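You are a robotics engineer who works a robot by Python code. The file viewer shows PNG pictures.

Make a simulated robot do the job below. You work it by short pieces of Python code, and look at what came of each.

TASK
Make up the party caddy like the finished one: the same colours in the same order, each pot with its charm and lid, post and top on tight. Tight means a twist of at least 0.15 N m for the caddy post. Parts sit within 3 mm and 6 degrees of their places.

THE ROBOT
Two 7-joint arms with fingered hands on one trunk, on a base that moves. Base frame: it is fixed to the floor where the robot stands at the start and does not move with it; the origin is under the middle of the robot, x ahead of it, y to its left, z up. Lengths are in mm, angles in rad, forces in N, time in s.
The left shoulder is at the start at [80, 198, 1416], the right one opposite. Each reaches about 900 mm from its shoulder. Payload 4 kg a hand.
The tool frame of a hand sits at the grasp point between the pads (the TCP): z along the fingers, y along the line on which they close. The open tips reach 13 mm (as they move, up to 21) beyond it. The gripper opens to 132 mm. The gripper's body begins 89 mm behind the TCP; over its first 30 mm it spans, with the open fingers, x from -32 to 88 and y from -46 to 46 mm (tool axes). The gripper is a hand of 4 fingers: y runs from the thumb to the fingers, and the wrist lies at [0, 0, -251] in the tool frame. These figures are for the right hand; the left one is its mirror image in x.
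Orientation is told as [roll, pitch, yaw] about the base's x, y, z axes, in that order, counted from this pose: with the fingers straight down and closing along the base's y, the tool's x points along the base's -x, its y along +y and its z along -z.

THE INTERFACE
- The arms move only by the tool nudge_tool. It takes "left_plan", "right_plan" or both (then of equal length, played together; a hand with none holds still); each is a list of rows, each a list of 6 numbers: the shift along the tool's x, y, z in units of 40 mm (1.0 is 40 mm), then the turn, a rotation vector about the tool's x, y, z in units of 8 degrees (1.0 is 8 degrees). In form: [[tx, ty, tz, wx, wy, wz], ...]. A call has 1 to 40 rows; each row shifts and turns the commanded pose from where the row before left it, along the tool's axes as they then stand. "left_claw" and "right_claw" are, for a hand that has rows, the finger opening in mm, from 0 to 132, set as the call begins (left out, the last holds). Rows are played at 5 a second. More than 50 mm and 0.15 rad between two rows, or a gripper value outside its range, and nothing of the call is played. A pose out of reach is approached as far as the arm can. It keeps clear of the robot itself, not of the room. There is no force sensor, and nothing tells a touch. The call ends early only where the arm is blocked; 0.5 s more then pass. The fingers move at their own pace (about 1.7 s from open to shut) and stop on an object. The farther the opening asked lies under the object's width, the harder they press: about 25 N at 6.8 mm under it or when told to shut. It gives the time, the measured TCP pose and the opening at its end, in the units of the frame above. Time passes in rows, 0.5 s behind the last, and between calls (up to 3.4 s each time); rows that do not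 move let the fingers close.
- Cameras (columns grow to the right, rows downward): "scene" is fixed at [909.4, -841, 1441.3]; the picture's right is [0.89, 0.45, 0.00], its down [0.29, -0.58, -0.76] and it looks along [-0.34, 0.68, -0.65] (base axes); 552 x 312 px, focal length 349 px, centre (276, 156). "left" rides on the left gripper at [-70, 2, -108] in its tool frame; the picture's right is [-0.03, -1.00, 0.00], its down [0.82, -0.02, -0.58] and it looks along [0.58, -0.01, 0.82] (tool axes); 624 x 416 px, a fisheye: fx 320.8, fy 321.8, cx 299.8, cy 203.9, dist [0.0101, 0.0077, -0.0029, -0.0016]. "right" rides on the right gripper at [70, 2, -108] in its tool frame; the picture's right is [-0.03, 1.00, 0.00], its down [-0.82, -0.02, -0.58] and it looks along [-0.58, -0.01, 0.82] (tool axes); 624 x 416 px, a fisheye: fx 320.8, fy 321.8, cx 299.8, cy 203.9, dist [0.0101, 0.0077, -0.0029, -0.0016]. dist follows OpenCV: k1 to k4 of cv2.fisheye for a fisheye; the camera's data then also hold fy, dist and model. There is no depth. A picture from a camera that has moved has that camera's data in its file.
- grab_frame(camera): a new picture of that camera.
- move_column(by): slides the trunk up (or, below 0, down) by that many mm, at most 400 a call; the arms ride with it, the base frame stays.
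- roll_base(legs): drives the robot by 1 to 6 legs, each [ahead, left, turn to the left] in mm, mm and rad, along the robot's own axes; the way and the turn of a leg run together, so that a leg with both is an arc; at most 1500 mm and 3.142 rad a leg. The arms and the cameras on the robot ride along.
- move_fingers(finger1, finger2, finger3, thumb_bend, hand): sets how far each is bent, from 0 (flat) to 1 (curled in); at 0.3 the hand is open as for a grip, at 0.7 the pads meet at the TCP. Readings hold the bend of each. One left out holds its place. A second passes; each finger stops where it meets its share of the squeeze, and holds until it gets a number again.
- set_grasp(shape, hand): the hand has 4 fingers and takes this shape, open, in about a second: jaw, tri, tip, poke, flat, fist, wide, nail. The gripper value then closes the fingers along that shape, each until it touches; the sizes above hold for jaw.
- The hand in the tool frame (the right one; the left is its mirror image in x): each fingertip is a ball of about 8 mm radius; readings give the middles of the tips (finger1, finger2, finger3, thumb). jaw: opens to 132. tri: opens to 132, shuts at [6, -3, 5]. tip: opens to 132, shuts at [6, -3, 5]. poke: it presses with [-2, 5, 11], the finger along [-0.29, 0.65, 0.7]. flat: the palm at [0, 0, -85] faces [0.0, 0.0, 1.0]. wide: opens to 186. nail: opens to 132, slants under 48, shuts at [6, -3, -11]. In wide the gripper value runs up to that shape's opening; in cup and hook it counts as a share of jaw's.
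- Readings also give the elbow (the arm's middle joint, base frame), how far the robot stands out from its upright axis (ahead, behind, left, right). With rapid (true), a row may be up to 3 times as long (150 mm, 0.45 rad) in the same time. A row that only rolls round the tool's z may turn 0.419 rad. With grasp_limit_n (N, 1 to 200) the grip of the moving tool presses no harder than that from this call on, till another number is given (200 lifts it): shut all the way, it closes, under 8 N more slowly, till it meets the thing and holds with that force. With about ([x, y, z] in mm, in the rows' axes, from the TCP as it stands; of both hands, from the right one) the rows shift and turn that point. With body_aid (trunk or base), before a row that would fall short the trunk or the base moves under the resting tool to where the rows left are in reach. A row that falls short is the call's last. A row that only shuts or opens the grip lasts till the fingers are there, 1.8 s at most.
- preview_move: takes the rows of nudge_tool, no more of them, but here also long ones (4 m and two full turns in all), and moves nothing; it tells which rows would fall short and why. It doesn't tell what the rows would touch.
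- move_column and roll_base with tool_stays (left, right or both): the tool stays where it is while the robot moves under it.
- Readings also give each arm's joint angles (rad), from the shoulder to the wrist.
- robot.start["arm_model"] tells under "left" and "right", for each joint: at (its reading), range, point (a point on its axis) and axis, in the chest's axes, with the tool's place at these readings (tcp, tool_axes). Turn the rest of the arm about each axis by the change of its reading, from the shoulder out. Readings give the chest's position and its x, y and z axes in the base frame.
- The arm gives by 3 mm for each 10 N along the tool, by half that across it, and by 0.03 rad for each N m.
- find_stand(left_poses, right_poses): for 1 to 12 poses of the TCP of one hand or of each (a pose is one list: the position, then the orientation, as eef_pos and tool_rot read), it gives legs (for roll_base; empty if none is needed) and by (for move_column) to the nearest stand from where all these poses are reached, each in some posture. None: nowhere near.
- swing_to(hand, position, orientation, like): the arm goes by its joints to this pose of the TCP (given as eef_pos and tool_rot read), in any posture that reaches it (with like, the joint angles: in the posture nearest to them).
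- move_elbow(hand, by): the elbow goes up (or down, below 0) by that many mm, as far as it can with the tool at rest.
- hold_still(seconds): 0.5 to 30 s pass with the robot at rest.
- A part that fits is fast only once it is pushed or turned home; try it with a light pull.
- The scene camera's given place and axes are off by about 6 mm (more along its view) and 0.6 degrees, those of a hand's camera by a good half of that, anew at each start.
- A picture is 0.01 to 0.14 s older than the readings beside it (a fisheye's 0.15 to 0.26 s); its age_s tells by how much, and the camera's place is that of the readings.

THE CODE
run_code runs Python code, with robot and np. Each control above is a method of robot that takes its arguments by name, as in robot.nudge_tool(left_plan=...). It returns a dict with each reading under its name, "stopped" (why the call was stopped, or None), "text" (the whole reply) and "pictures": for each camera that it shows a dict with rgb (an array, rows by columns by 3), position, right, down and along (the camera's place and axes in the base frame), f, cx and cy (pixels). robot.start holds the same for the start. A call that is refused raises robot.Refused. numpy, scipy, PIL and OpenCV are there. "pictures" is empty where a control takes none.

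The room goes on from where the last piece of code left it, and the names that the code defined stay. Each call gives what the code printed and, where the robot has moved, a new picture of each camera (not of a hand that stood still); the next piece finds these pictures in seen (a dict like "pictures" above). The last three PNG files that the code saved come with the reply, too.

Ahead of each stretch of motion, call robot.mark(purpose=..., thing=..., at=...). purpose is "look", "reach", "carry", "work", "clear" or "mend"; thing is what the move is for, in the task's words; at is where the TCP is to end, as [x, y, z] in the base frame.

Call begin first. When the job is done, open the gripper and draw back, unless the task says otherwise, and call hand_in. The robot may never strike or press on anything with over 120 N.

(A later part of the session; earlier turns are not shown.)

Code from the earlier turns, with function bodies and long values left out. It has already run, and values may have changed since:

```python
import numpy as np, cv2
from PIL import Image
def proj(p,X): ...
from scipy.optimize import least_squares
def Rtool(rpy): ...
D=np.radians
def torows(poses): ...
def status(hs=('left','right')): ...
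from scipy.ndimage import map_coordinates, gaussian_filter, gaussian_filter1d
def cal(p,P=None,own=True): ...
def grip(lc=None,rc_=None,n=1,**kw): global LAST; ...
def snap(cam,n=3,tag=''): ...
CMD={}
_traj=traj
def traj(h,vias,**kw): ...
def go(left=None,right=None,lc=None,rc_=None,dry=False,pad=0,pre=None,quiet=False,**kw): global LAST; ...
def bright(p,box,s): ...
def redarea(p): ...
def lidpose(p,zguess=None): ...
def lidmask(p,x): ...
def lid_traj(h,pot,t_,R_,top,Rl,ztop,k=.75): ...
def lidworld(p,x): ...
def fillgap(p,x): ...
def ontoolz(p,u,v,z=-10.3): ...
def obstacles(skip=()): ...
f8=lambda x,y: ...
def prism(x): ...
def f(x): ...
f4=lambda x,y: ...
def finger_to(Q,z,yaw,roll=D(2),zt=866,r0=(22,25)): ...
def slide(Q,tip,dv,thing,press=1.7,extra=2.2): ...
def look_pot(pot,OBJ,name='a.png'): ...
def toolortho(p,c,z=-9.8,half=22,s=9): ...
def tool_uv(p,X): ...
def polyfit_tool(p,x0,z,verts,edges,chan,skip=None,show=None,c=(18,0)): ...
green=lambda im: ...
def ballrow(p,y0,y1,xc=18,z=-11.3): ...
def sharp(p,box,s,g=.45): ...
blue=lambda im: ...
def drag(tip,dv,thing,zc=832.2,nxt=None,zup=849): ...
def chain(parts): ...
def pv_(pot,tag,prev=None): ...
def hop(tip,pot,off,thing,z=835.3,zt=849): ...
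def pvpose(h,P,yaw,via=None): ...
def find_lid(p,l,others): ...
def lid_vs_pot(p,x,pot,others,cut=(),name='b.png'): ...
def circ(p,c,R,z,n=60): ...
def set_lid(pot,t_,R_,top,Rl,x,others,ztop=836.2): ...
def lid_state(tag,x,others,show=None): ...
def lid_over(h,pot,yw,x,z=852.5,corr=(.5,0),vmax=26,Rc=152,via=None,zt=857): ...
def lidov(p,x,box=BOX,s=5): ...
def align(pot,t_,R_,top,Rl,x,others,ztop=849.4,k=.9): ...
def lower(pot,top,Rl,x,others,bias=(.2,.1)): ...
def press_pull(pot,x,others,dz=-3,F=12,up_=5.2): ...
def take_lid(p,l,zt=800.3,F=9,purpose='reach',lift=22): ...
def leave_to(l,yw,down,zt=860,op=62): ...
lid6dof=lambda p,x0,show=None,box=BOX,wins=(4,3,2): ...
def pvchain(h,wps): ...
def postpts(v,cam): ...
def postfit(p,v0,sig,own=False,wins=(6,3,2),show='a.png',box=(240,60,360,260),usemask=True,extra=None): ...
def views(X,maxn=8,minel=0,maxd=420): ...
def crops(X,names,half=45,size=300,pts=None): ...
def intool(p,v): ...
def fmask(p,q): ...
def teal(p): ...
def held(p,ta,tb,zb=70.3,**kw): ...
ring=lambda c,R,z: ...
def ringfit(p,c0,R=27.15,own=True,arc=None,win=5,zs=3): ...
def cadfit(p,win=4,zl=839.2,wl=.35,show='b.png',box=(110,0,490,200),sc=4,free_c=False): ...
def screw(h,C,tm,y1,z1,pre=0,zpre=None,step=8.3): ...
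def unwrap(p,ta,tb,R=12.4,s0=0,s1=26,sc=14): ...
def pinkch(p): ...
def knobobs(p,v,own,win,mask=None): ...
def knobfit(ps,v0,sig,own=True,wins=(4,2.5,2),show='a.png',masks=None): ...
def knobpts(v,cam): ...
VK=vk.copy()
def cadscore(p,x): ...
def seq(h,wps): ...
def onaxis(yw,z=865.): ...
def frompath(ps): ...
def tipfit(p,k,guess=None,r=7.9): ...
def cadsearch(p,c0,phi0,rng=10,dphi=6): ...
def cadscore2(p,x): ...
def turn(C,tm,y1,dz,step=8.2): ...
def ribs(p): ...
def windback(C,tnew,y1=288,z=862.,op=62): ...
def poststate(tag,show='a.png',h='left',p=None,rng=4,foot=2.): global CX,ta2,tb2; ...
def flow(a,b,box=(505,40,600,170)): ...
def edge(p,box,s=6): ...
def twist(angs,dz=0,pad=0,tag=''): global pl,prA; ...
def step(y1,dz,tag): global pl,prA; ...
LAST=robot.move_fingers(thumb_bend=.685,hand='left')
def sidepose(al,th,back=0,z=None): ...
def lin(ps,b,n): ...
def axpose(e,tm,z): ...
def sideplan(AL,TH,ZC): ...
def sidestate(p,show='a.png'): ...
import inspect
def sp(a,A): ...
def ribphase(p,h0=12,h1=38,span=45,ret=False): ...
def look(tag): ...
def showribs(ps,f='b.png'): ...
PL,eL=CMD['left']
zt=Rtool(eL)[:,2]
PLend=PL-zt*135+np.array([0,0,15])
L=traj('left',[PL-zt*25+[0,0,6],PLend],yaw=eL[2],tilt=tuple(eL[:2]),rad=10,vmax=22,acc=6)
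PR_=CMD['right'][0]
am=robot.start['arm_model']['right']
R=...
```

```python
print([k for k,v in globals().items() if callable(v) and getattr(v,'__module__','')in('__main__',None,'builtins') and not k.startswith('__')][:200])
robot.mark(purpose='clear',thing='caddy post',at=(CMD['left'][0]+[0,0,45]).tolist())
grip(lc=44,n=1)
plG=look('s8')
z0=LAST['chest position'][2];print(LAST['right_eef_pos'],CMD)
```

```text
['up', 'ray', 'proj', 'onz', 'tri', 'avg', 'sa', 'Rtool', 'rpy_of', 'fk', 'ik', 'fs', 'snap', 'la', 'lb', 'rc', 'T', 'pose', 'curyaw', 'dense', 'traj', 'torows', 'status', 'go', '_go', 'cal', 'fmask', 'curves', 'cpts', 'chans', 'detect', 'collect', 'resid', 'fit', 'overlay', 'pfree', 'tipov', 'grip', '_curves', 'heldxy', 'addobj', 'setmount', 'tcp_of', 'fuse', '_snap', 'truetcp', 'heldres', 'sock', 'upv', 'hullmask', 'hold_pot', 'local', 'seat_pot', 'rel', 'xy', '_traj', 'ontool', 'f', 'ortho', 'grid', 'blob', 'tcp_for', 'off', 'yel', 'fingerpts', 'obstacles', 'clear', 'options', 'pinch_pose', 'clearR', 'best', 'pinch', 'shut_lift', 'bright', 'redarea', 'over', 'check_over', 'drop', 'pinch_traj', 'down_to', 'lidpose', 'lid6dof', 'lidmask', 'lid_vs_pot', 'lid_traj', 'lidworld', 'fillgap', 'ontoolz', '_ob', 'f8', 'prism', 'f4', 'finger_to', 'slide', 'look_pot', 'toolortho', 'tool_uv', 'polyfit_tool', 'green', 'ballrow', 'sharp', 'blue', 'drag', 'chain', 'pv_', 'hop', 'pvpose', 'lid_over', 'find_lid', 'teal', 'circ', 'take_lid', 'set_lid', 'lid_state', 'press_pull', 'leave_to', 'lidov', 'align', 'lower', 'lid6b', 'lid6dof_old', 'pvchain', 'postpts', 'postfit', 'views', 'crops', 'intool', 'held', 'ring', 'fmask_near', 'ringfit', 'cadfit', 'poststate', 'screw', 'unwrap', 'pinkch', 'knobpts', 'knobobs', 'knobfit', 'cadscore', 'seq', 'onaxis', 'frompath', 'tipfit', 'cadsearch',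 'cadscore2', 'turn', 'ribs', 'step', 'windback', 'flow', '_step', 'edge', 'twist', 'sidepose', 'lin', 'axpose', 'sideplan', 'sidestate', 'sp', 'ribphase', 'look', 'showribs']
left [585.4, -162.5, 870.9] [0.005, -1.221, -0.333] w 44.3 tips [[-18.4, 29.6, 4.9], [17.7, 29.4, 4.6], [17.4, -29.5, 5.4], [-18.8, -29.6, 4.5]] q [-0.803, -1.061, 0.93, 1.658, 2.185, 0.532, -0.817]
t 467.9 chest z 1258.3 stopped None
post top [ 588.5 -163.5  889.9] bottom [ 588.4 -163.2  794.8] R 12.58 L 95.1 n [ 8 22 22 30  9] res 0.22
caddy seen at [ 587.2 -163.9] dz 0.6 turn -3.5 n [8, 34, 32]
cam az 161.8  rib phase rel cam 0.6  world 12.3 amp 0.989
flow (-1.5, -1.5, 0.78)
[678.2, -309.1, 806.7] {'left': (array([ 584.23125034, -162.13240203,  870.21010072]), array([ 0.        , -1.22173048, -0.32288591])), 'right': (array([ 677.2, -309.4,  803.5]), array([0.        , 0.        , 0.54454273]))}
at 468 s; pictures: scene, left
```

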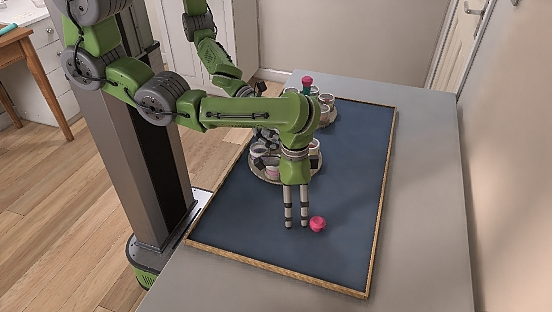

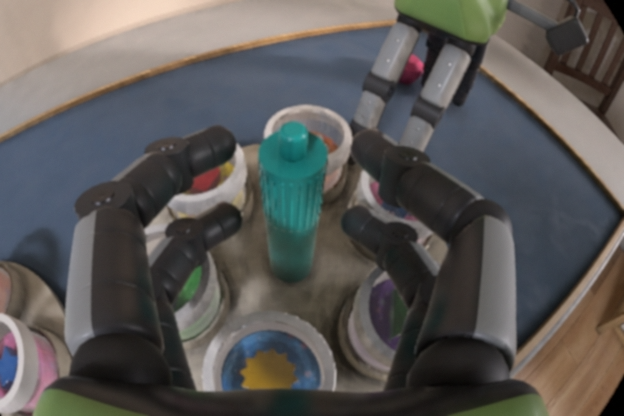

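```python
robot.mark(purpose='clear',thing='caddy post',at=(CMD['left'][0]+[0,0,45]).tolist())
LAST=robot.move_column(by=45);status();print(LAST['text'][:300])
```

```text
left [583.8, -163.6, 914.2] [0.006, -1.221, -0.33] w 44.3 tips [[-18.4, 29.6, 4.9], [17.7, 29.4, 4.6], [17.4, -29.5, 5.4], [-18.8, -29.6, 4.5]] q [-0.803, -1.066, 0.942, 1.651, 2.183, 0.532, -0.815]
right [677.9, -308.1, 848.8] [0.003, 0.004, 0.554] w 131.6 tips [[17.9, 73.7, 5.1], [-18.1, 74.2, 5.8], [-17.5, -74.1, 5.1], [18.0, -74.1, 5.1]] q [-0.033, -0.354, 1.325, 0.787, 2.37, 2.192, 0.403]
t 469.0 chest z 1303.1 stopped None
time_s: 469.0
left_eef_pos: [583.8, -163.6, 914.2]
left_tool_rot: [0.006, -1.221, -0.33]
left_width: 44.3
left_shape: jaw
left_bend: [0.57, 0.57, 0.57, 0.56]
left_fingertips: [[-18.4, 29.6, 4.9], [17.7, 29.4, 4.6], [17.4, -29.5, 5.4], [-18.8, -29.6, 4.5]]
left_joint angles: [-0.803, -1.066, 0.942, 1
at 469 s; pictures: scene, right, left
```

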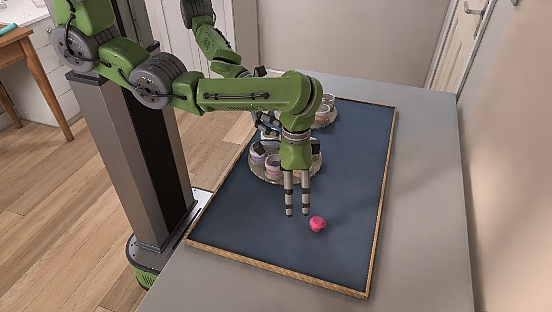

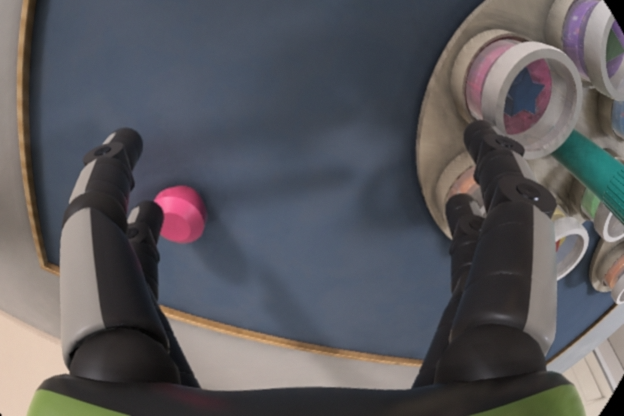

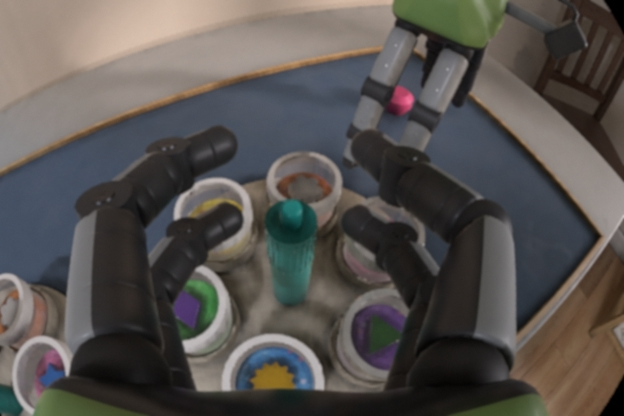

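```python
for h in('left','right'): CMD[h]=(CMD[h][0]+np.array([0,0,45.]),CMD[h][1])
print(VK)
pk=snap('right',4,'k0')
v0=np.array(VK,float).copy()
vk=knobfit([pk],v0,[4,4,.5]+[.05]*7,own=False,show='a.png')
PL,eL=CMD['left'];hz=np.r_[np.cos(eL[2]),np.sin(eL[2]),0]
PLend=PL-hz*125+np.array([0,0,10])
L=traj('left',[PLend],yaw=eL[2],tilt=tuple(eL[:2]),rad=10,vmax=30,acc=9)
R=traj('right',[[vk[0],vk[1],838]],yaw=CMD['right'][1][2],rad=10,vmax=25,acc=7)
go(left=L,right=R,dry=True);
```

```text
[ 758.97376576 -350.00833891  787.3998682    11.24561185   17.90746887
   10.90743703   21.65765449   27.66844787   18.11682311   12.81533585]
knob [ 759.2 -350.1  787.8   11.3   17.9   11.1   21.6   27.9   18.1   12.8] n [146] res 0.20
7 rows every row is in reach
left fingertips at the last pose, as now bent (base frame): [[486.0, -98.0, 940.0], [474.0, -94.0, 906.0], [455.0, -151.0, 906.0], [467.0, -155.0, 941.0]]
right fingertips at the last pose, as now bent (base frame): [[706.0, -296.0, 833.0], [737.0, -277.0, 832.0], [814.0, -403.0, 833.0], [784.0, -422.0, 833.0]]
at 469 s; pictures: scene, a.png
```

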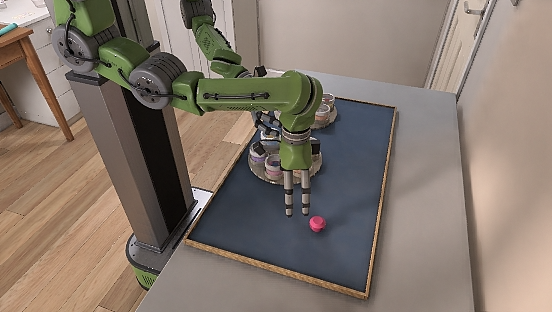

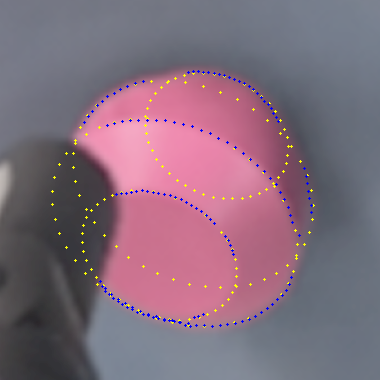

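```python
R=traj('right',[[vk[0],vk[1],832]],yaw=CMD['right'][1][2],rad=10,vmax=24,acc=6)
robot.mark(purpose='reach',thing='top',at=[vk[0],vk[1],810.5])
go(left=L,right=R,rc_=42)
pk1=snap('right',4,'k1')
vk1=knobfit([pk1],vk,[4,4,.5]+[.05]*7,own=False,show='a.png')
print(pk1['t'],np.round(pk1['R'].T@(vk1[:3]-pk1['t']),1))
```

```text
8 rows; err {'left': [0.3, -0.6, -1.0], 'right': [0.6, 1.8, -0.8]}
left [466.0, -123.1, 924.2] [0.004, -1.221, -0.33] w 44.3 tips [[-18.4, 29.6, 4.9], [17.7, 29.4, 4.6], [17.4, -29.5, 5.4], [-18.8, -29.6, 4.5]] q [-1.496, -1.18, 0.52, 2.108, 1.567, 1.218, -0.403]
right [759.8, -348.3, 831.2] [0.003, 0.004, 0.552] w 40.7 tips [[18.5, 29.8, 4.7], [-18.1, 28.4, 5.1], [-17.8, -27.8, 4.4], [17.6, -29.5, 6.2]] q [0.075, 0.068, 1.035, 0.564, 2.452, 2.053, 0.377]
t 471.8 chest z 1303.1 stopped None
knob [ 759.6 -350.1  787.7   11.3   18.    10.9   21.7   27.9   18.1   12.8] n [171] res 0.12
[ 760.77965852 -347.91566034  832.66747388] [ 2.1 -1.3 44.9]
at 472 s; pictures: scene, right, left, a.png
```

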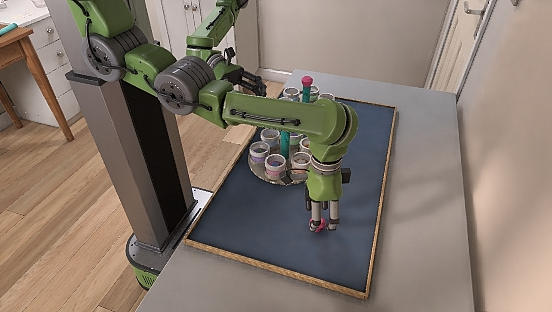

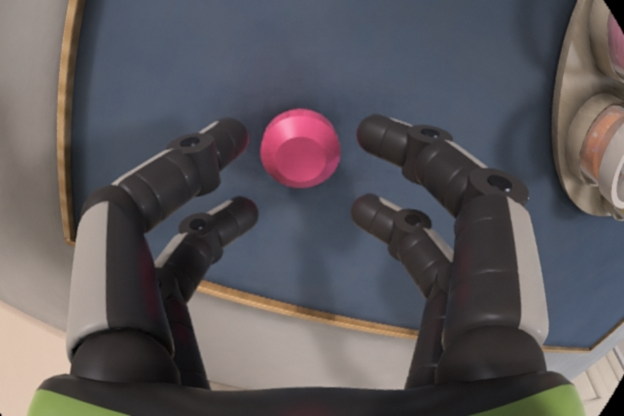

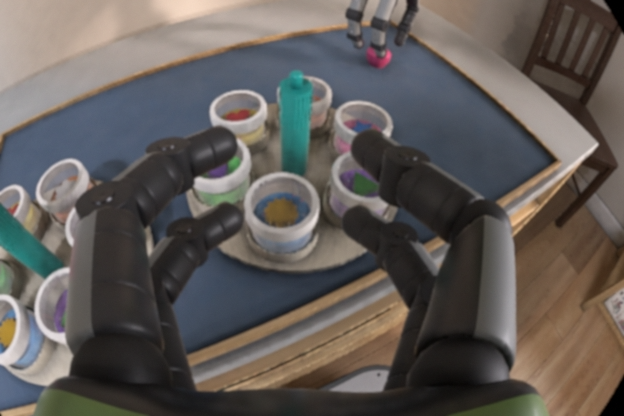

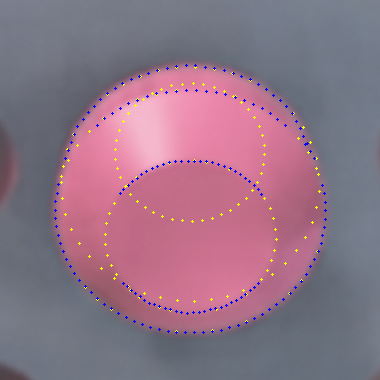

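```python
P0,e0=CMD['right']
T_=P0+np.array([-0.9,-2.0,-21.5])
robot.mark(purpose='reach',thing='top',at=T_.tolist())
go(right=frompath([(P0,e0),(np.r_[T_[:2],P0[2]-5],e0),(np.r_[T_[:2],P0[2]-13],e0),(np.r_[T_[:2],P0[2]-19],e0),(T_,e0)]))
pk2=snap('right',4,'k2')
vk2=knobfit([pk2],vk1,[4,4,3]+[.05]*7,own=False,show='a.png')
print(pk2['t'],np.round(pk2['R'].T@(vk2[:3]-pk2['t']),1),np.round(pk2['R'].T@(vk2[:3]+[0,0,17.5]-pk2['t']),1))
```

```text
4 rows; err {'right': [0.1, 0.6, 0.5]}
right [758.4, -351.5, 811.0] [0.003, 0.004, 0.552] w 40.8 tips [[18.5, 29.8, 4.7], [-18.1, 28.4, 5.1], [-18.2, -28.5, 5.2], [17.6, -29.5, 6.2]] q [0.08, 0.073, 0.977, 0.572, 2.485, 1.993, 0.403]
t 473.0 chest z 1303.1 stopped None
knob [ 758.6 -350.7  787.7   11.3   17.9   11.7   21.7   29.5   18.1   12.8] n [163] res 0.15
[ 758.24731487 -351.12323447  811.08055386] [-0.6  0.1 23.3] [-0.5  0.2  5.8]
at 473 s; pictures: scene, right, a.png
```

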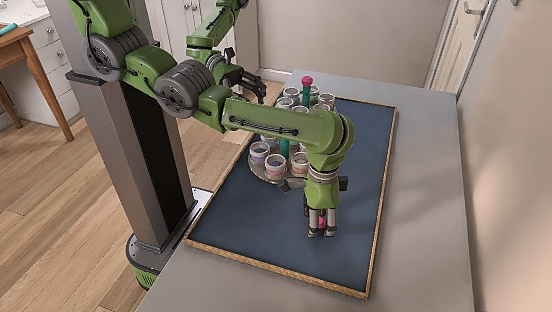

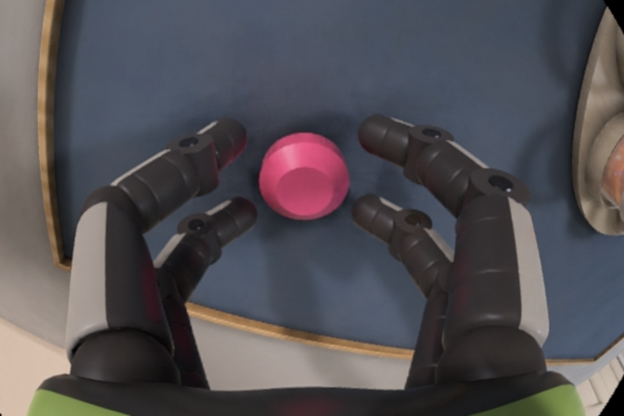

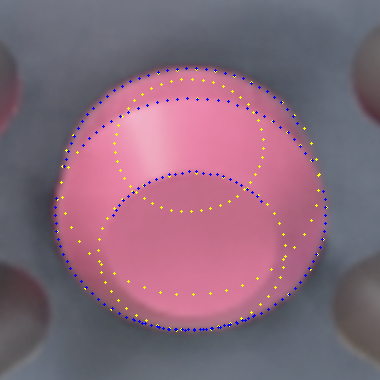

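```python
robot.mark(purpose='reach',thing='top',at=CMD['right'][0].tolist())
grip(rc_=0,n=2,grasp_limit_n=7)
pk3=snap('right',4,'k3')
VK0=np.array(VK,float).copy()
def kfit(p,v0,show='a.png',zs=3):
    v=knobfit([p],np.r_[v0[:3],VK0[3:]],[4,4,zs]+[.02]*7,own=False,show=show,masks=[fmask(p)])
    p['_k']=p['R'].T@(v[:3]-p['t']);print('tcp',np.round(p['t'],1),'knob base in tool',np.round(p['_k'],1));return v
vk3=kfit(pk3,vk1)
Image.fromarray(bright(pk3,(200,90,410,270),5)).save('b.png')
```

```text
right [758.5, -351.5, 810.8] [0.003, 0.004, 0.552] w 11.6 tips [[17.4, 10.1, 4.5], [-18.2, 14.8, 6.7], [-18.0, -12.0, 4.1], [18.9, -12.1, 4.4]] q [0.08, 0.073, 0.977, 0.572, 2.485, 1.993, 0.403]
t 474.7 chest z 1303.1 stopped None
knob [ 758.7 -351.2  787.1   11.2   17.9   10.9   21.7   27.7   18.1   12.8] n [51] res 0.12
tcp [ 758.3 -351.2  810.9] knob base in tool [-0.3 -0.3 23.8]
at 475 s; pictures: scene, right, a.png, b.png
```

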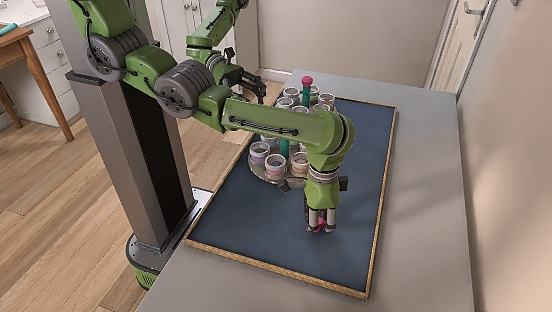

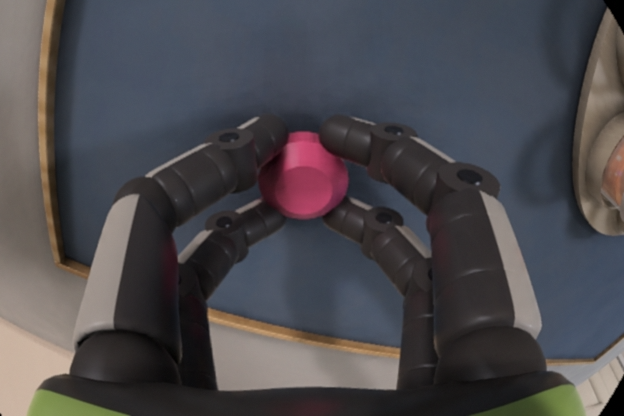

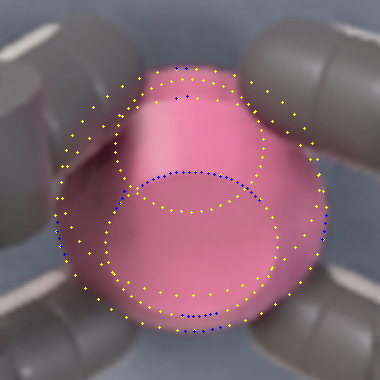

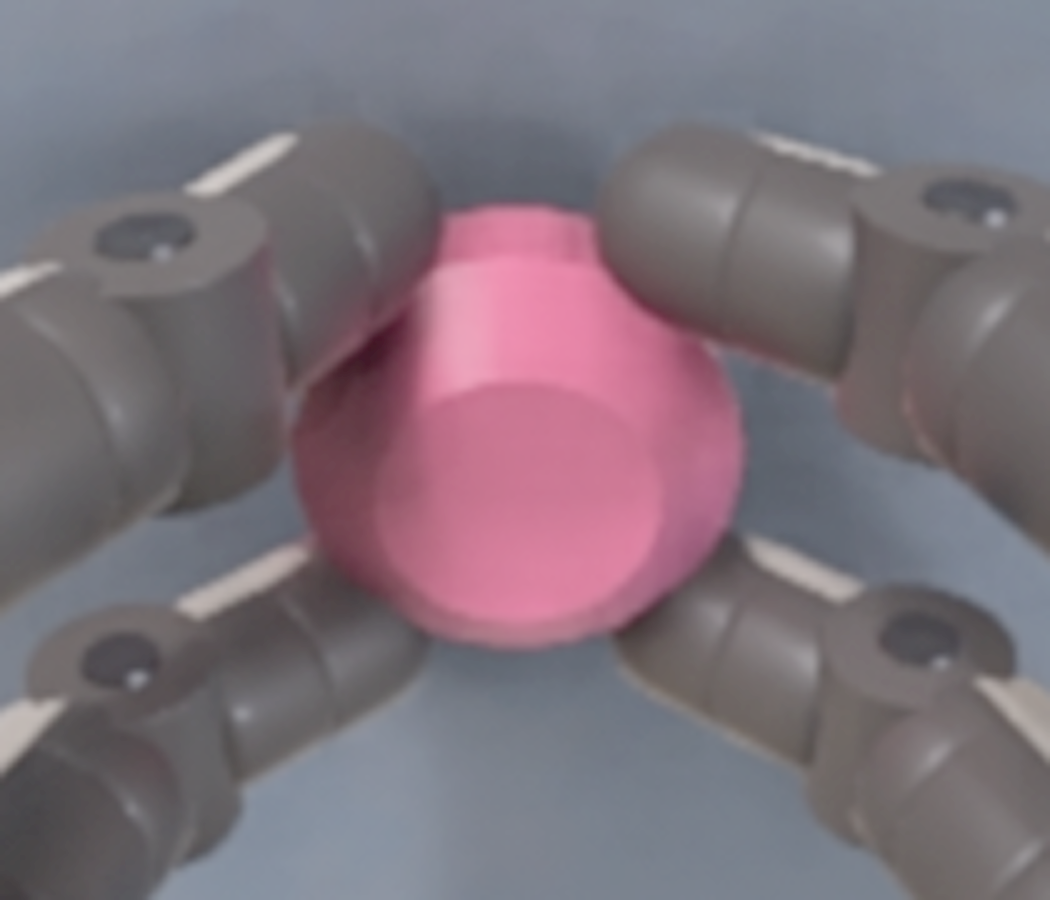

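```python
q=cal(pk3,own=False)
box=(200,90,410,270);sc=5
im=bright(pk3,box,sc).copy()
for tip in pk3['r']['right_fingertips']:
    W=pk3['t']+pk3['R']@np.array(tip);d=W-q['position'];d/=np.linalg.norm(d);a=np.cross(d,[0,0,1.]);a/=np.linalg.norm(a);b=np.cross(d,a);an=np.linspace(0,6.283,60)
    for u in (proj(q,W+8*(np.outer(np.cos(an),a)+np.outer(np.sin(an),b)))-box[:2]+.5)*sc-.5: cv2.circle(im,(int(u[0]),int(u[1])),1,(0,255,0),-1)
Image.fromarray(im).save('b.png');print(pk3['r']['right_fingertips'],pk3['r']['right_bend'])
```

```text
(p, k, guess=None, r=7.9)
[[17.4, 10.1, 4.5], [-18.2, 14.8, 6.7], [-18.0, -12.0, 4.1], [18.9, -12.1, 4.4]] [0.69, 0.66, 0.68, 0.67]
at 475 s; pictures: b.png
```

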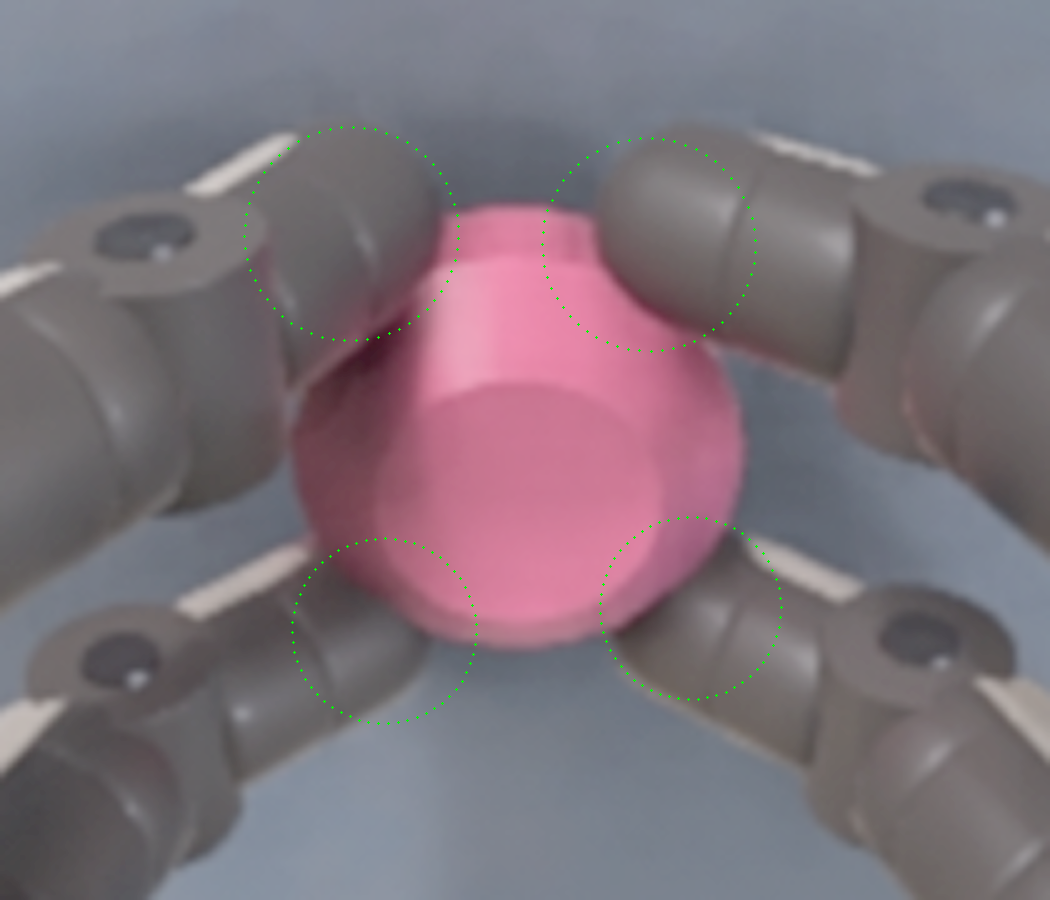

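```python
def tipsov(p,box=(200,90,410,270),sc=5,f='b.png'):
    q=cal(p,own=False);im=bright(p,box,sc).copy()
    for tip in p['r'][p['cam']+'_fingertips']:
        W=p['t']+p['R']@np.array(tip);d=W-q['position'];d/=np.linalg.norm(d);a=np.cross(d,[0,0,1.]);a/=np.linalg.norm(a);b=np.cross(d,a);an=np.linspace(0,6.283,60)
        for u in (proj(q,W+8*(np.outer(np.cos(an),a)+np.outer(np.sin(an),b)))-box[:2]+.5)*sc-.5: cv2.circle(im,(int(u[0]),int(u[1])),1,(0,255,0),-1)
    Image.fromarray(im).save(f);print(p['r']['time_s'],p['r'][p['cam']+'_fingertips'],p['r'][p['cam']+'_bend'])
pk4=snap('right',4,'k4');tipsov(pk4);vk4=kfit(pk4,vk1)
```

```text
474.7 [[17.4, 10.1, 4.5], [-18.2, 14.8, 6.7], [-18.0, -12.0, 4.1], [18.9, -12.1, 4.4]] [0.69, 0.66, 0.68, 0.67]
knob [ 758.7 -351.2  787.1   11.2   17.9   10.9   21.7   27.7   18.1   12.8] n [49] res 0.11
tcp [ 758.3 -351.2  810.9] knob base in tool [-0.4 -0.3 23.7]
at 475 s; pictures: b.png, a.png
```

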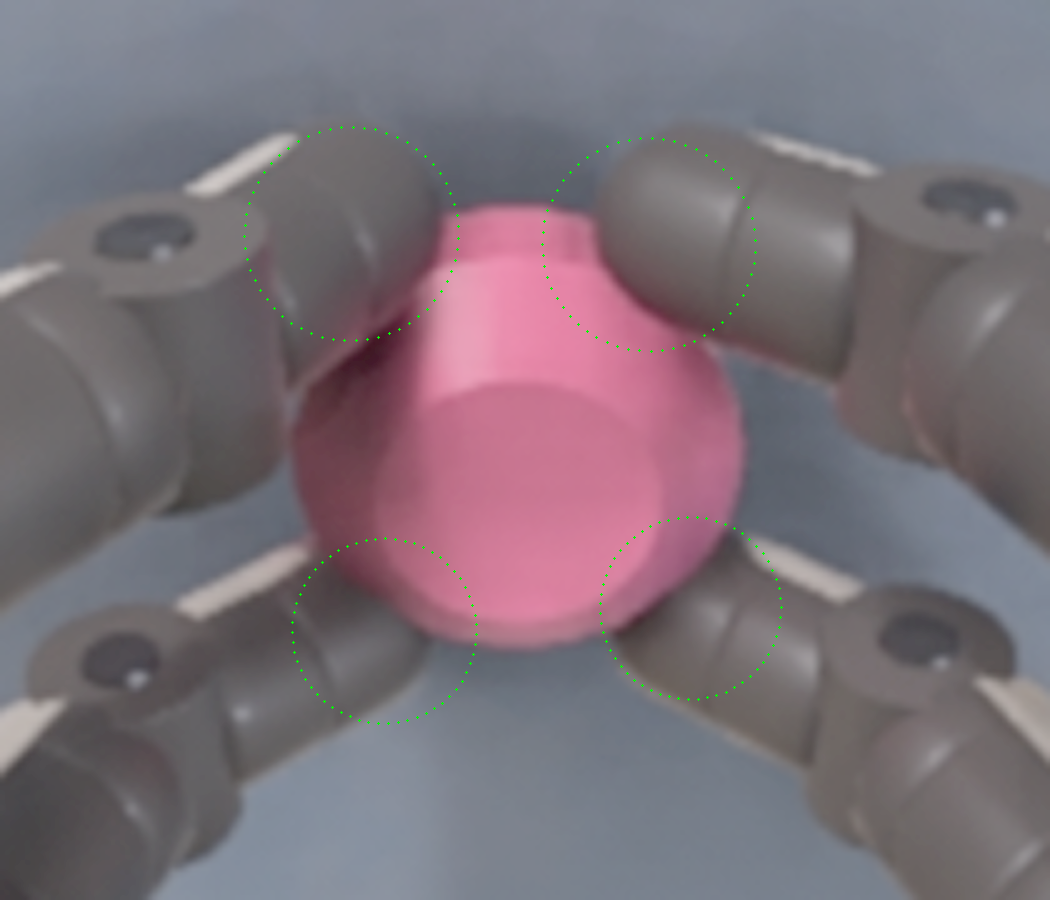

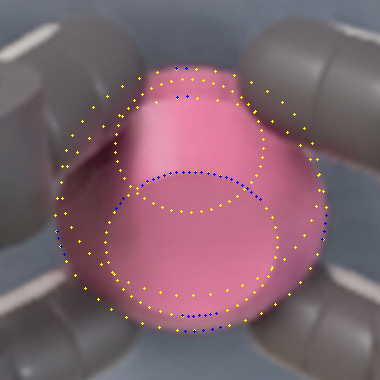

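```python
P0,e0=CMD['right']
robot.mark(purpose='carry',thing='top',at=[587.3,-163.9,912])
go(right=frompath([(P0+[0,0,d],e0) for d in (0,3,9,16,21,23)]))
pk5=snap('right',4,'k5');tipsov(pk5);vk5=kfit(pk5,np.r_[pk5['t']+pk5['R']@pk4['_k']])
```

```text
5 rows; err {'right': [1.8, 1.1, -0.8]}
right [760.1, -351.0, 832.7] [0.003, 0.004, 0.552] w 10.9 tips [[17.4, 10.1, 4.5], [-18.9, 13.9, 6.1], [-18.0, -12.0, 4.1], [20.6, -11.7, 5.6]] q [0.079, 0.063, 1.035, 0.574, 2.447, 2.061, 0.367]
t 476.2 chest z 1303.1 stopped None
476.2 [[17.4, 10.1, 4.5], [-18.9, 13.9, 6.1], [-18.0, -12.0, 4.1], [20.6, -11.7, 5.6]] [0.69, 0.66, 0.68, 0.67]
knob [ 760.5 -350.1  809.7   11.2   17.9   10.9   21.7   27.7   18.1   12.8] n [47] res 0.09
tcp [ 760.  -350.4  833.5] knob base in tool [-0.7 -0.2 23.8]
at 476 s; pictures: scene, right, b.png, a.png
```

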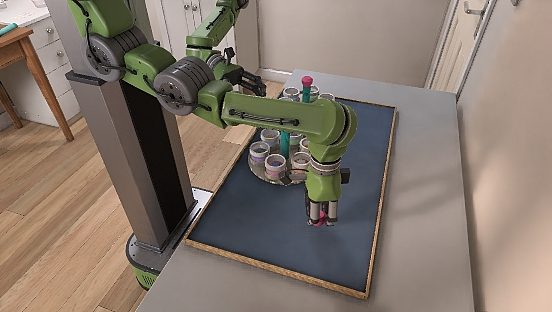

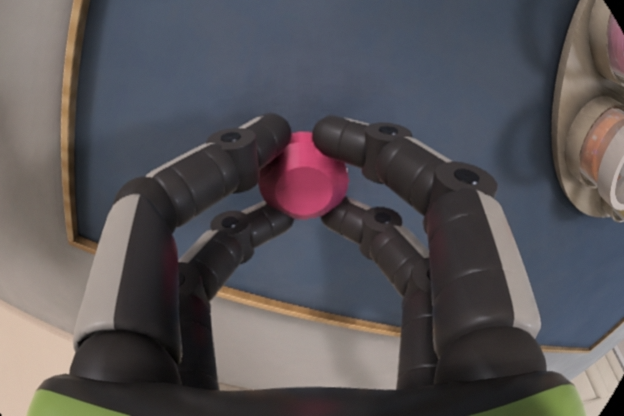

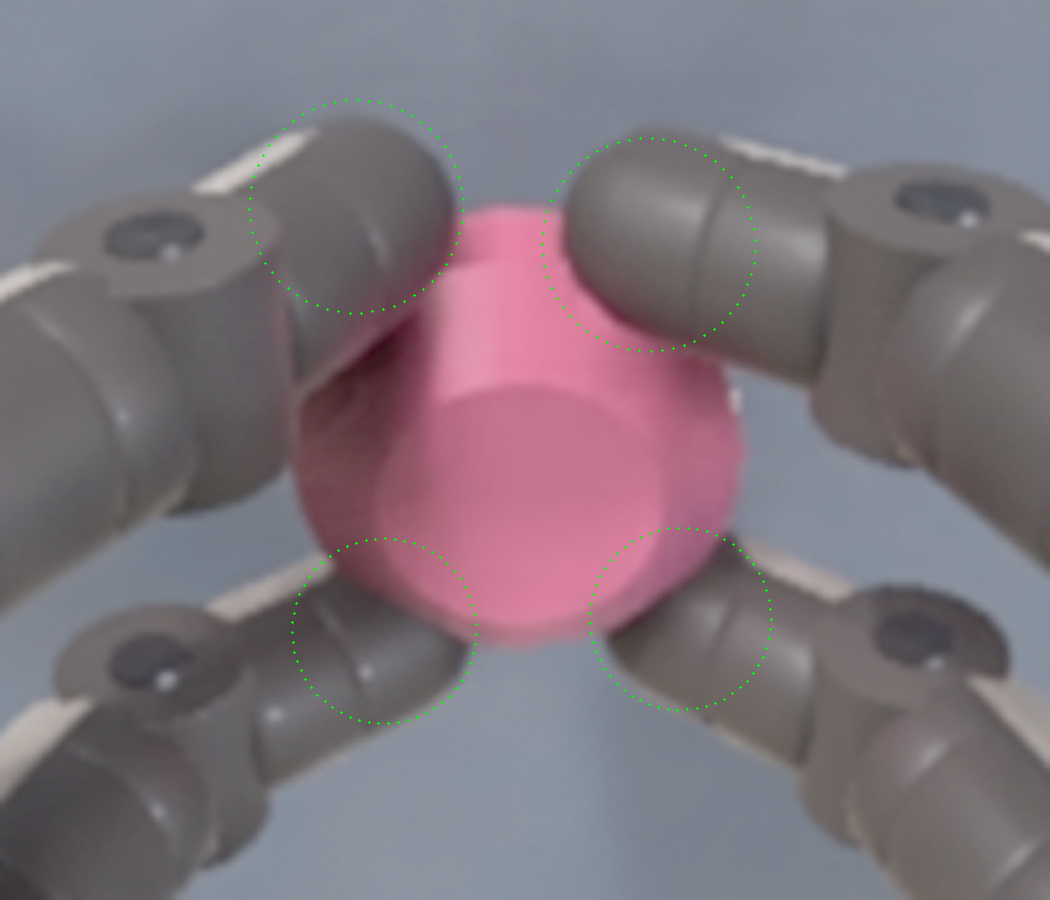

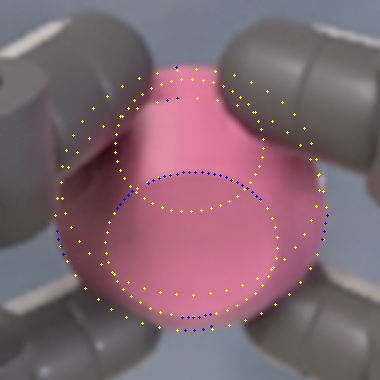

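```python
P0,e0=CMD['right']
kb=np.array([-0.6,-0.2,23.8]);Rr=Rtool(e0)
CB=np.array([587.3,-163.9])
Tend=np.r_[CB,0]-Rr@kb;Tend[2]=930
R=traj('right',[[640,-222,935],[Tend[0]+6,Tend[1]-7,935],Tend],yaw=e0[2],rad=25,vmax=20,acc=4,vz=8,vend=(8,3))
print(R[0],[np.round(R[1](u)[0],1).tolist() for u in np.linspace(0,1,int(np.ceil(R[0]))+1)])
go(right=R,dry=True);
```

```text
21.821931065365746 [[758.3, -352.1, 833.5], [755.4, -348.9, 836.0], [750.2, -343.2, 840.4], [742.8, -335.0, 846.8], [733.6, -324.9, 854.7], [724.4, -314.8, 862.6], [715.1, -304.6, 870.5], [705.9, -294.4, 878.5], [696.6, -284.3, 886.4], [687.4, -274.1, 894.4], [678.1, -263.9, 902.3], [668.9, -253.8, 910.2], [659.6, -243.6, 918.2], [650.1, -233.1, 926.0], [637.9, -219.8, 932.5], [624.5, -205.3, 935.0], [612.4, -192.3, 935.0], [603.0, -182.1, 934.8], [596.2, -174.8, 933.9], [592.3, -170.4, 932.9], [590.2, -168.1, 932.1], [588.4, -166.0, 931.2], [586.7, -164.0, 930.0]]
22 rows every row is in reach
right fingertips at the last pose, as now bent (base frame): [[566.0, -164.0, 926.0], [595.0, -143.0, 924.0], [609.0, -165.0, 926.0], [576.0, -185.0, 925.0]]
at 476 s; pictures: scene
```

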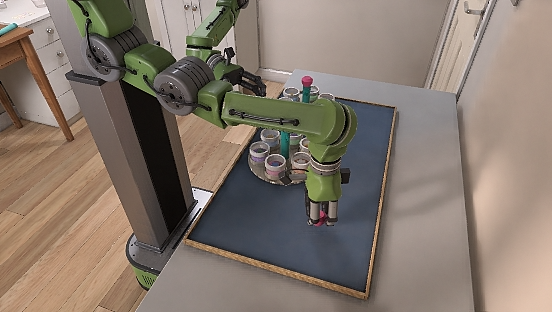

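```python
go(right=R)
pk6=snap('right',4,'k6');vk6=kfit(pk6,np.r_[pk6['t']+pk6['R']@pk5['_k']])
pl6=snap('left',6,'k6l')
Image.fromarray(bright(pk6,(200,70,410,250),5)).save('b.png')
Image.fromarray(bright(pl6,(240,10,350,130),9)).save('c.png')
```

```text
22 rows; err {'right': [1.9, 1.0, 0.5]}
right [588.6, -163.0, 930.5] [0.003, 0.004, 0.552] w 10.9 tips [[17.4, 10.1, 4.5], [-18.9, 13.9, 6.1], [-18.0, -12.0, 4.1], [20.6, -11.7, 5.6]] q [-0.464, -0.494, 1.497, 0.981, 2.056, 2.628, 0.518]
t 481.8 chest z 1299.1 stopped None
knob [ 589.7 -161.9  905.5   11.2   17.9   10.9   21.7   27.7   18.1   12.8] n [39] res 0.18
tcp [ 588.3 -162.5  930.5] knob base in tool [-1.6 -0.3 25. ]
at 482 s; pictures: scene, right, a.png, b.png, c.png
```

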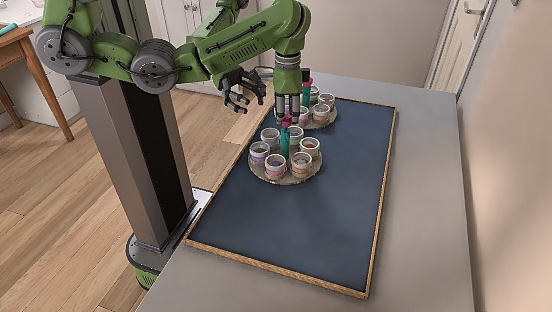

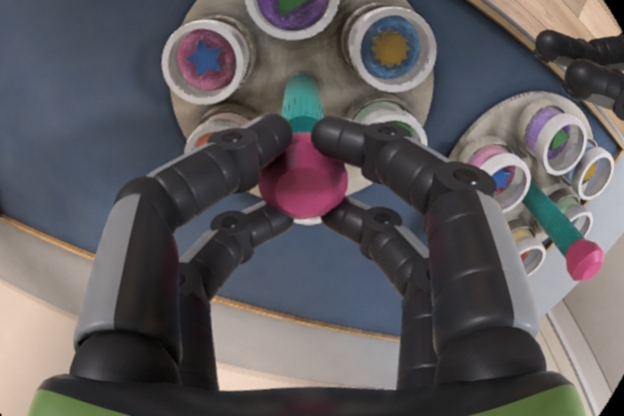

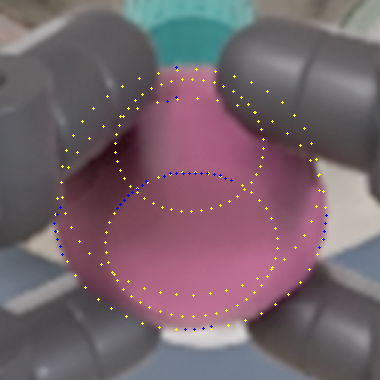

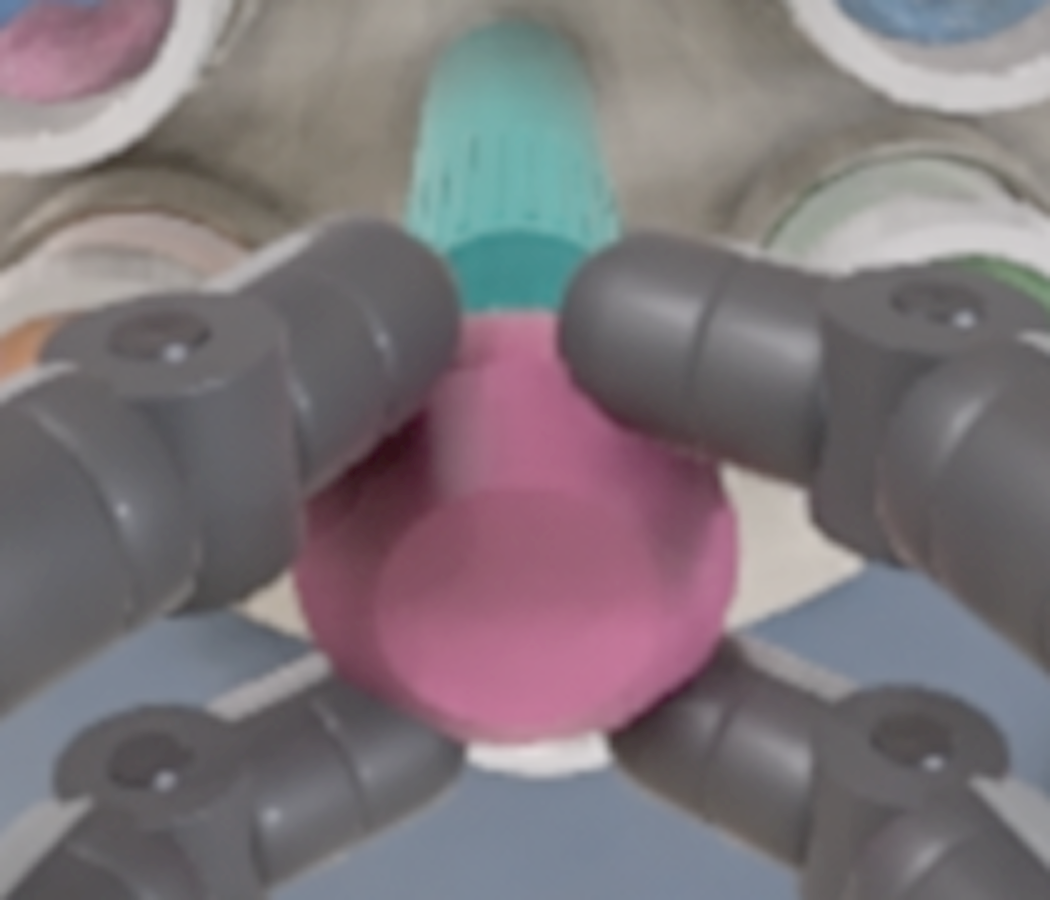

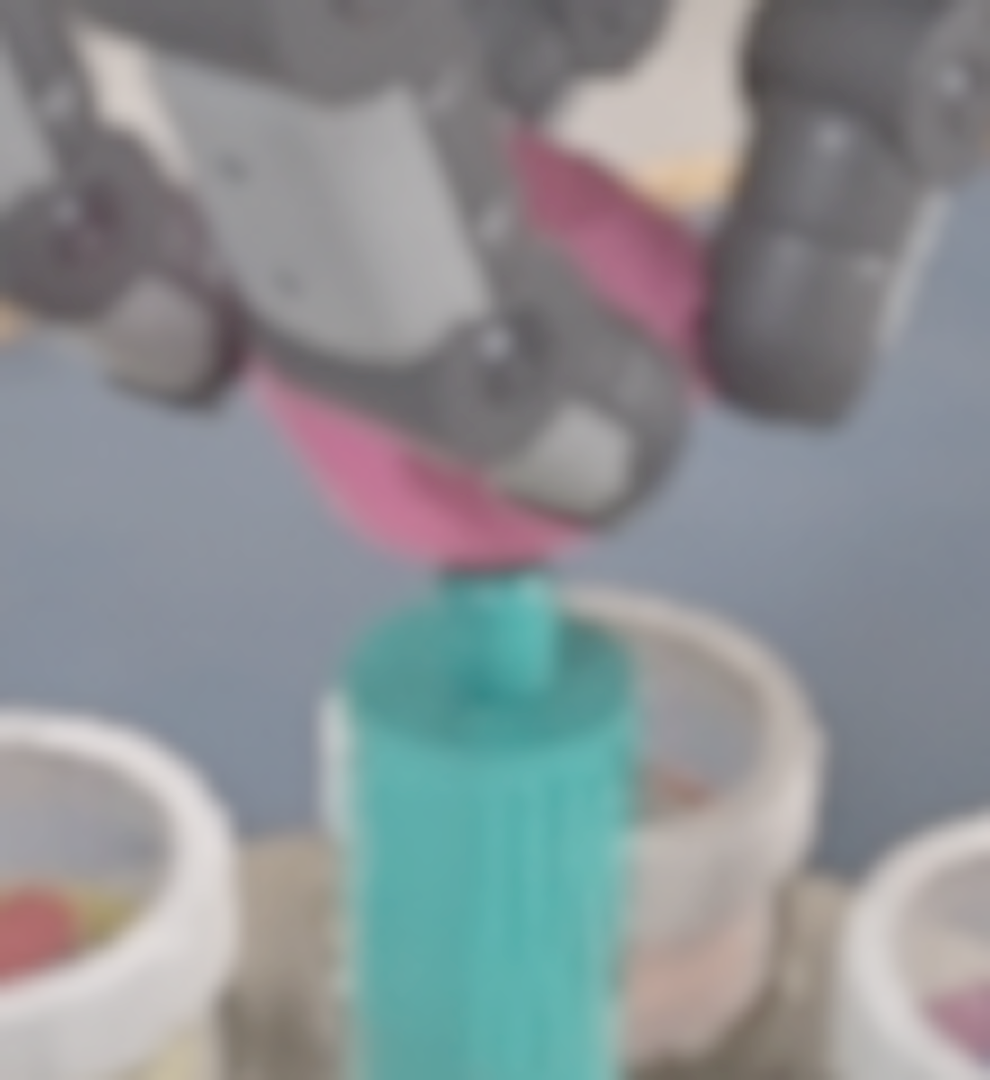

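```python
vpR=postfit(pk6,[587.3,-163.9,890,0,0,12.6,95.1],[3,3,.7,.2,.2,.05,.05],box=(250,60,350,160),show='a.png',wins=(5,3,2))
vpL=postfit(pl6,[587.3,-163.9,890,0,0,12.6,95.1],[3,3,.7,.2,.2,.05,.05],box=(240,50,350,190),show='b.png',wins=(5,3,2))
# mask of right fingers in left picture: everything not pink near the knob
def notpink(p):
    im=cv2.GaussianBlur(p['rgb'].astype(np.float32),(0,0),.7);g=im.mean(2)
    grey=(im.max(2)-im.min(2)<14)&(im[...,2]<=im[...,0]+5)
    return cv2.dilate(grey.astype(np.uint8),np.ones((3,3),np.uint8))
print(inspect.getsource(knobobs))
```

```text
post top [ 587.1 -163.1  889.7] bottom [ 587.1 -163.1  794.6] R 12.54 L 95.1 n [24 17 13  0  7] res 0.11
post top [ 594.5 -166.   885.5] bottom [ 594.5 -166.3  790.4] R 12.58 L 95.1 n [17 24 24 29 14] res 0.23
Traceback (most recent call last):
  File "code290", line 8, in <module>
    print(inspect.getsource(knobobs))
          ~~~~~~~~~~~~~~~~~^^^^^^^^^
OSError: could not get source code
at 482 s; pictures: a.png, b.png
```

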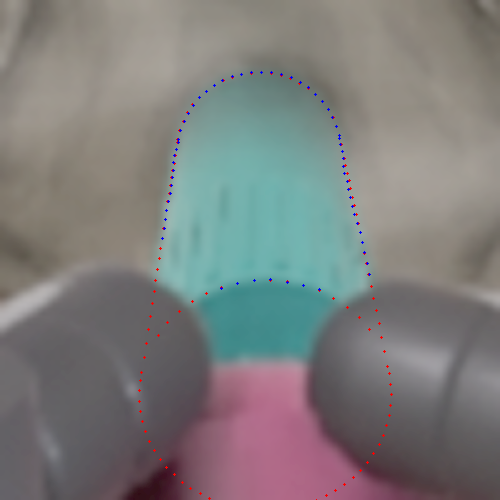

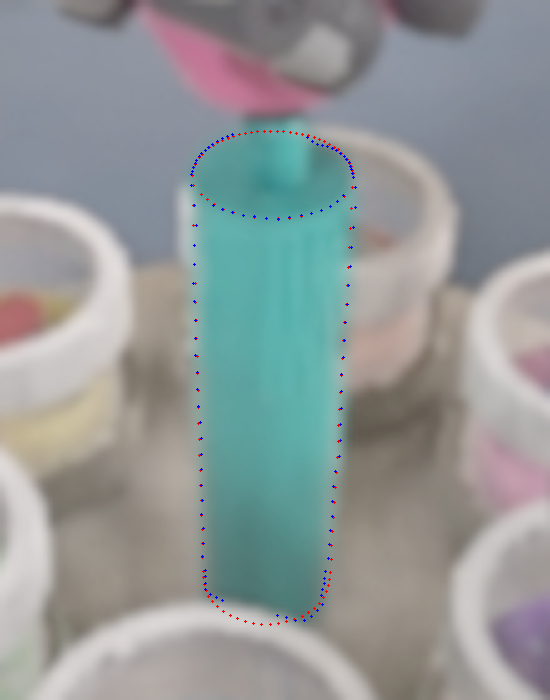

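```python
from scipy.spatial import ConvexHull
def sil(q,b,R0=11.2,R1=18.1,h1=12.8,n=120):
    a=np.linspace(0,2*np.pi,n,endpoint=False)
    return np.vstack([proj(q,np.c_[b[0]+R*np.cos(a),b[1]+R*np.sin(a),np.full(n,b[2]+h)]) for R,h in((R0,0),(R1,h1),(17.9,21.7),(10.9,27.7))])
def sdist(P,uv):
    H=ConvexHull(P);return (uv@H.equations[:,:2].T+H.equations[:,2]).max(1)
def sidefit(p,zb,show='c.png',box=(255,15,335,105)):
    q=cal(p,own=False)
    vp=postfit(p,[587.3,-163.9,890,0,0,12.6,95.1],[3,3,.02,.02,.02,.05,.05],box=(240,50,350,190),show=None,wins=(5,3,2))
    im=p['rgb'].astype(np.float32);ch=cv2.GaussianBlur(im[...,0]-im[...,1],(0,0),.6)
    b=np.r_[vp[:2],zb];fw=np.r_[vp[:2]-q['position'][:2],0];fw/=np.linalg.norm(fw);lf=np.array([-fw[1],fw[0],0]);x=np.zeros(2)
    for w in(6,3,2):
        P=sil(q,b+x[0]*fw+x[1]*lf);H=P[ConvexHull(P).vertices];H=np.vstack([H,H[:1]]);s=np.r_[0,np.cumsum(np.linalg.norm(np.diff(H,axis=0),axis=1))];t=np.arange(0,s[-1],.8);U=np.c_[np.interp(t,s,H[:,0]),np.interp(t,s,H[:,1])]
        Tg=np.roll(U,-1,0)-np.roll(U,1,0);Tg/=np.linalg.norm(Tg,axis=1)[:,None];N=np.c_[Tg[:,1],-Tg[:,0]];N*=np.sign(((U-U.mean(0))*N).sum(1))[:,None];ss=np.arange(-w-3,w+3.01,.25);ob=[]
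        for u,n in zip(U,N):
            if n[1]<.2: continue
            pr_=map_coordinates(ch,[u[1]+ss*n[1],u[0]+ss*n[0]],order=1);e=-gaussian_filter1d(pr_,2.5,order=1)*4;j=np.argmax(e[12:-12])+12
            if j in(12,len(e)-13) or pr_[max(j-10,0)]<35 or pr_[min(j+11,len(e)-1)]>-4: continue
            ob.append(u+ss[j]*n)
        ob=np.array(ob);x=least_squares(lambda x:np.r_[sdist(sil(q,b+x[0]*fw+x[1]*lf),ob),x[0]*.05],x,loss='soft_l1',f_scale=.4).x
    sc=10;I=bright(p,box,sc).copy();tf=lambda uv:((uv-box[:2]+.5)*sc-.5).round().astype(int);P=sil(q,b+x[0]*fw+x[1]*lf)
    cv2.polylines(I,[tf(P[ConvexHull(P).vertices]).astype(np.int32)],True,(255,255,0),1)
    for u in tf(ob): cv2.circle(I,tuple(map(int,u)),2,(0,0,255),-1)
    for u in tf(circ(p,vp[:2],12.6,vp[2])): cv2.circle(I,tuple(map(int,u)),1,(255,0,0),-1)
    if show: Image.fromarray(I).save(show)
    print('knob - post: fwd %.1f left %.1f'%tuple(x),'lf',np.round(lf,2),'n',len(ob));return x,fw,lf
xs,fw,lf=sidefit(pl6,906)
dR=vk6[:2]-vpR[:2];print('right cam knob-post',dR,'in tool',Rr[:2,:2].T@dR, 'left comp',dR@lf[:2])
for kz in (23.8,24.4,25):
    v=knobfit([pk6],np.r_[vk6[:2],pk6['t'][2]-kz,VK0[3:]],[4,4,.02]+[.02]*7,own=False,show=None,masks=[fmask(pk6)]);d=v[:2]-vpR[:2];print(kz,np.round(d,1),'left comp %.1f'%(d@lf[:2]))
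```

```text
post top [ 588.1 -164.   890. ] bottom [ 588.1 -164.   794.9] R 12.18 L 95.1 n [11 24 24 29 14] res 0.25
knob - post: fwd 1.7 left 1.6 lf [0.32 0.95 0.  ] n 28
right cam knob-post [2.61617581 1.15171168] in tool [-2.83440104 -0.37011673] left comp 1.9174624937776723
knob [ 589.1 -162.3  906.7   11.2   17.9   10.9   21.7   27.7   18.1   12.8] n [38] res 0.20
23.8 [2.  0.8] left comp 1.4
knob [ 589.4 -162.1  906.1   11.2   17.9   10.9   21.7   27.7   18.1   12.8] n [39] res 0.16
24.4 [2.3 1. ] left comp 1.7
knob [ 589.7 -161.9  905.5   11.2   17.9   10.9   21.7   27.7   18.1   12.8] n [39] res 0.16
25 [2.6 1.1] left comp 1.9
at 482 s; pictures: c.png
```

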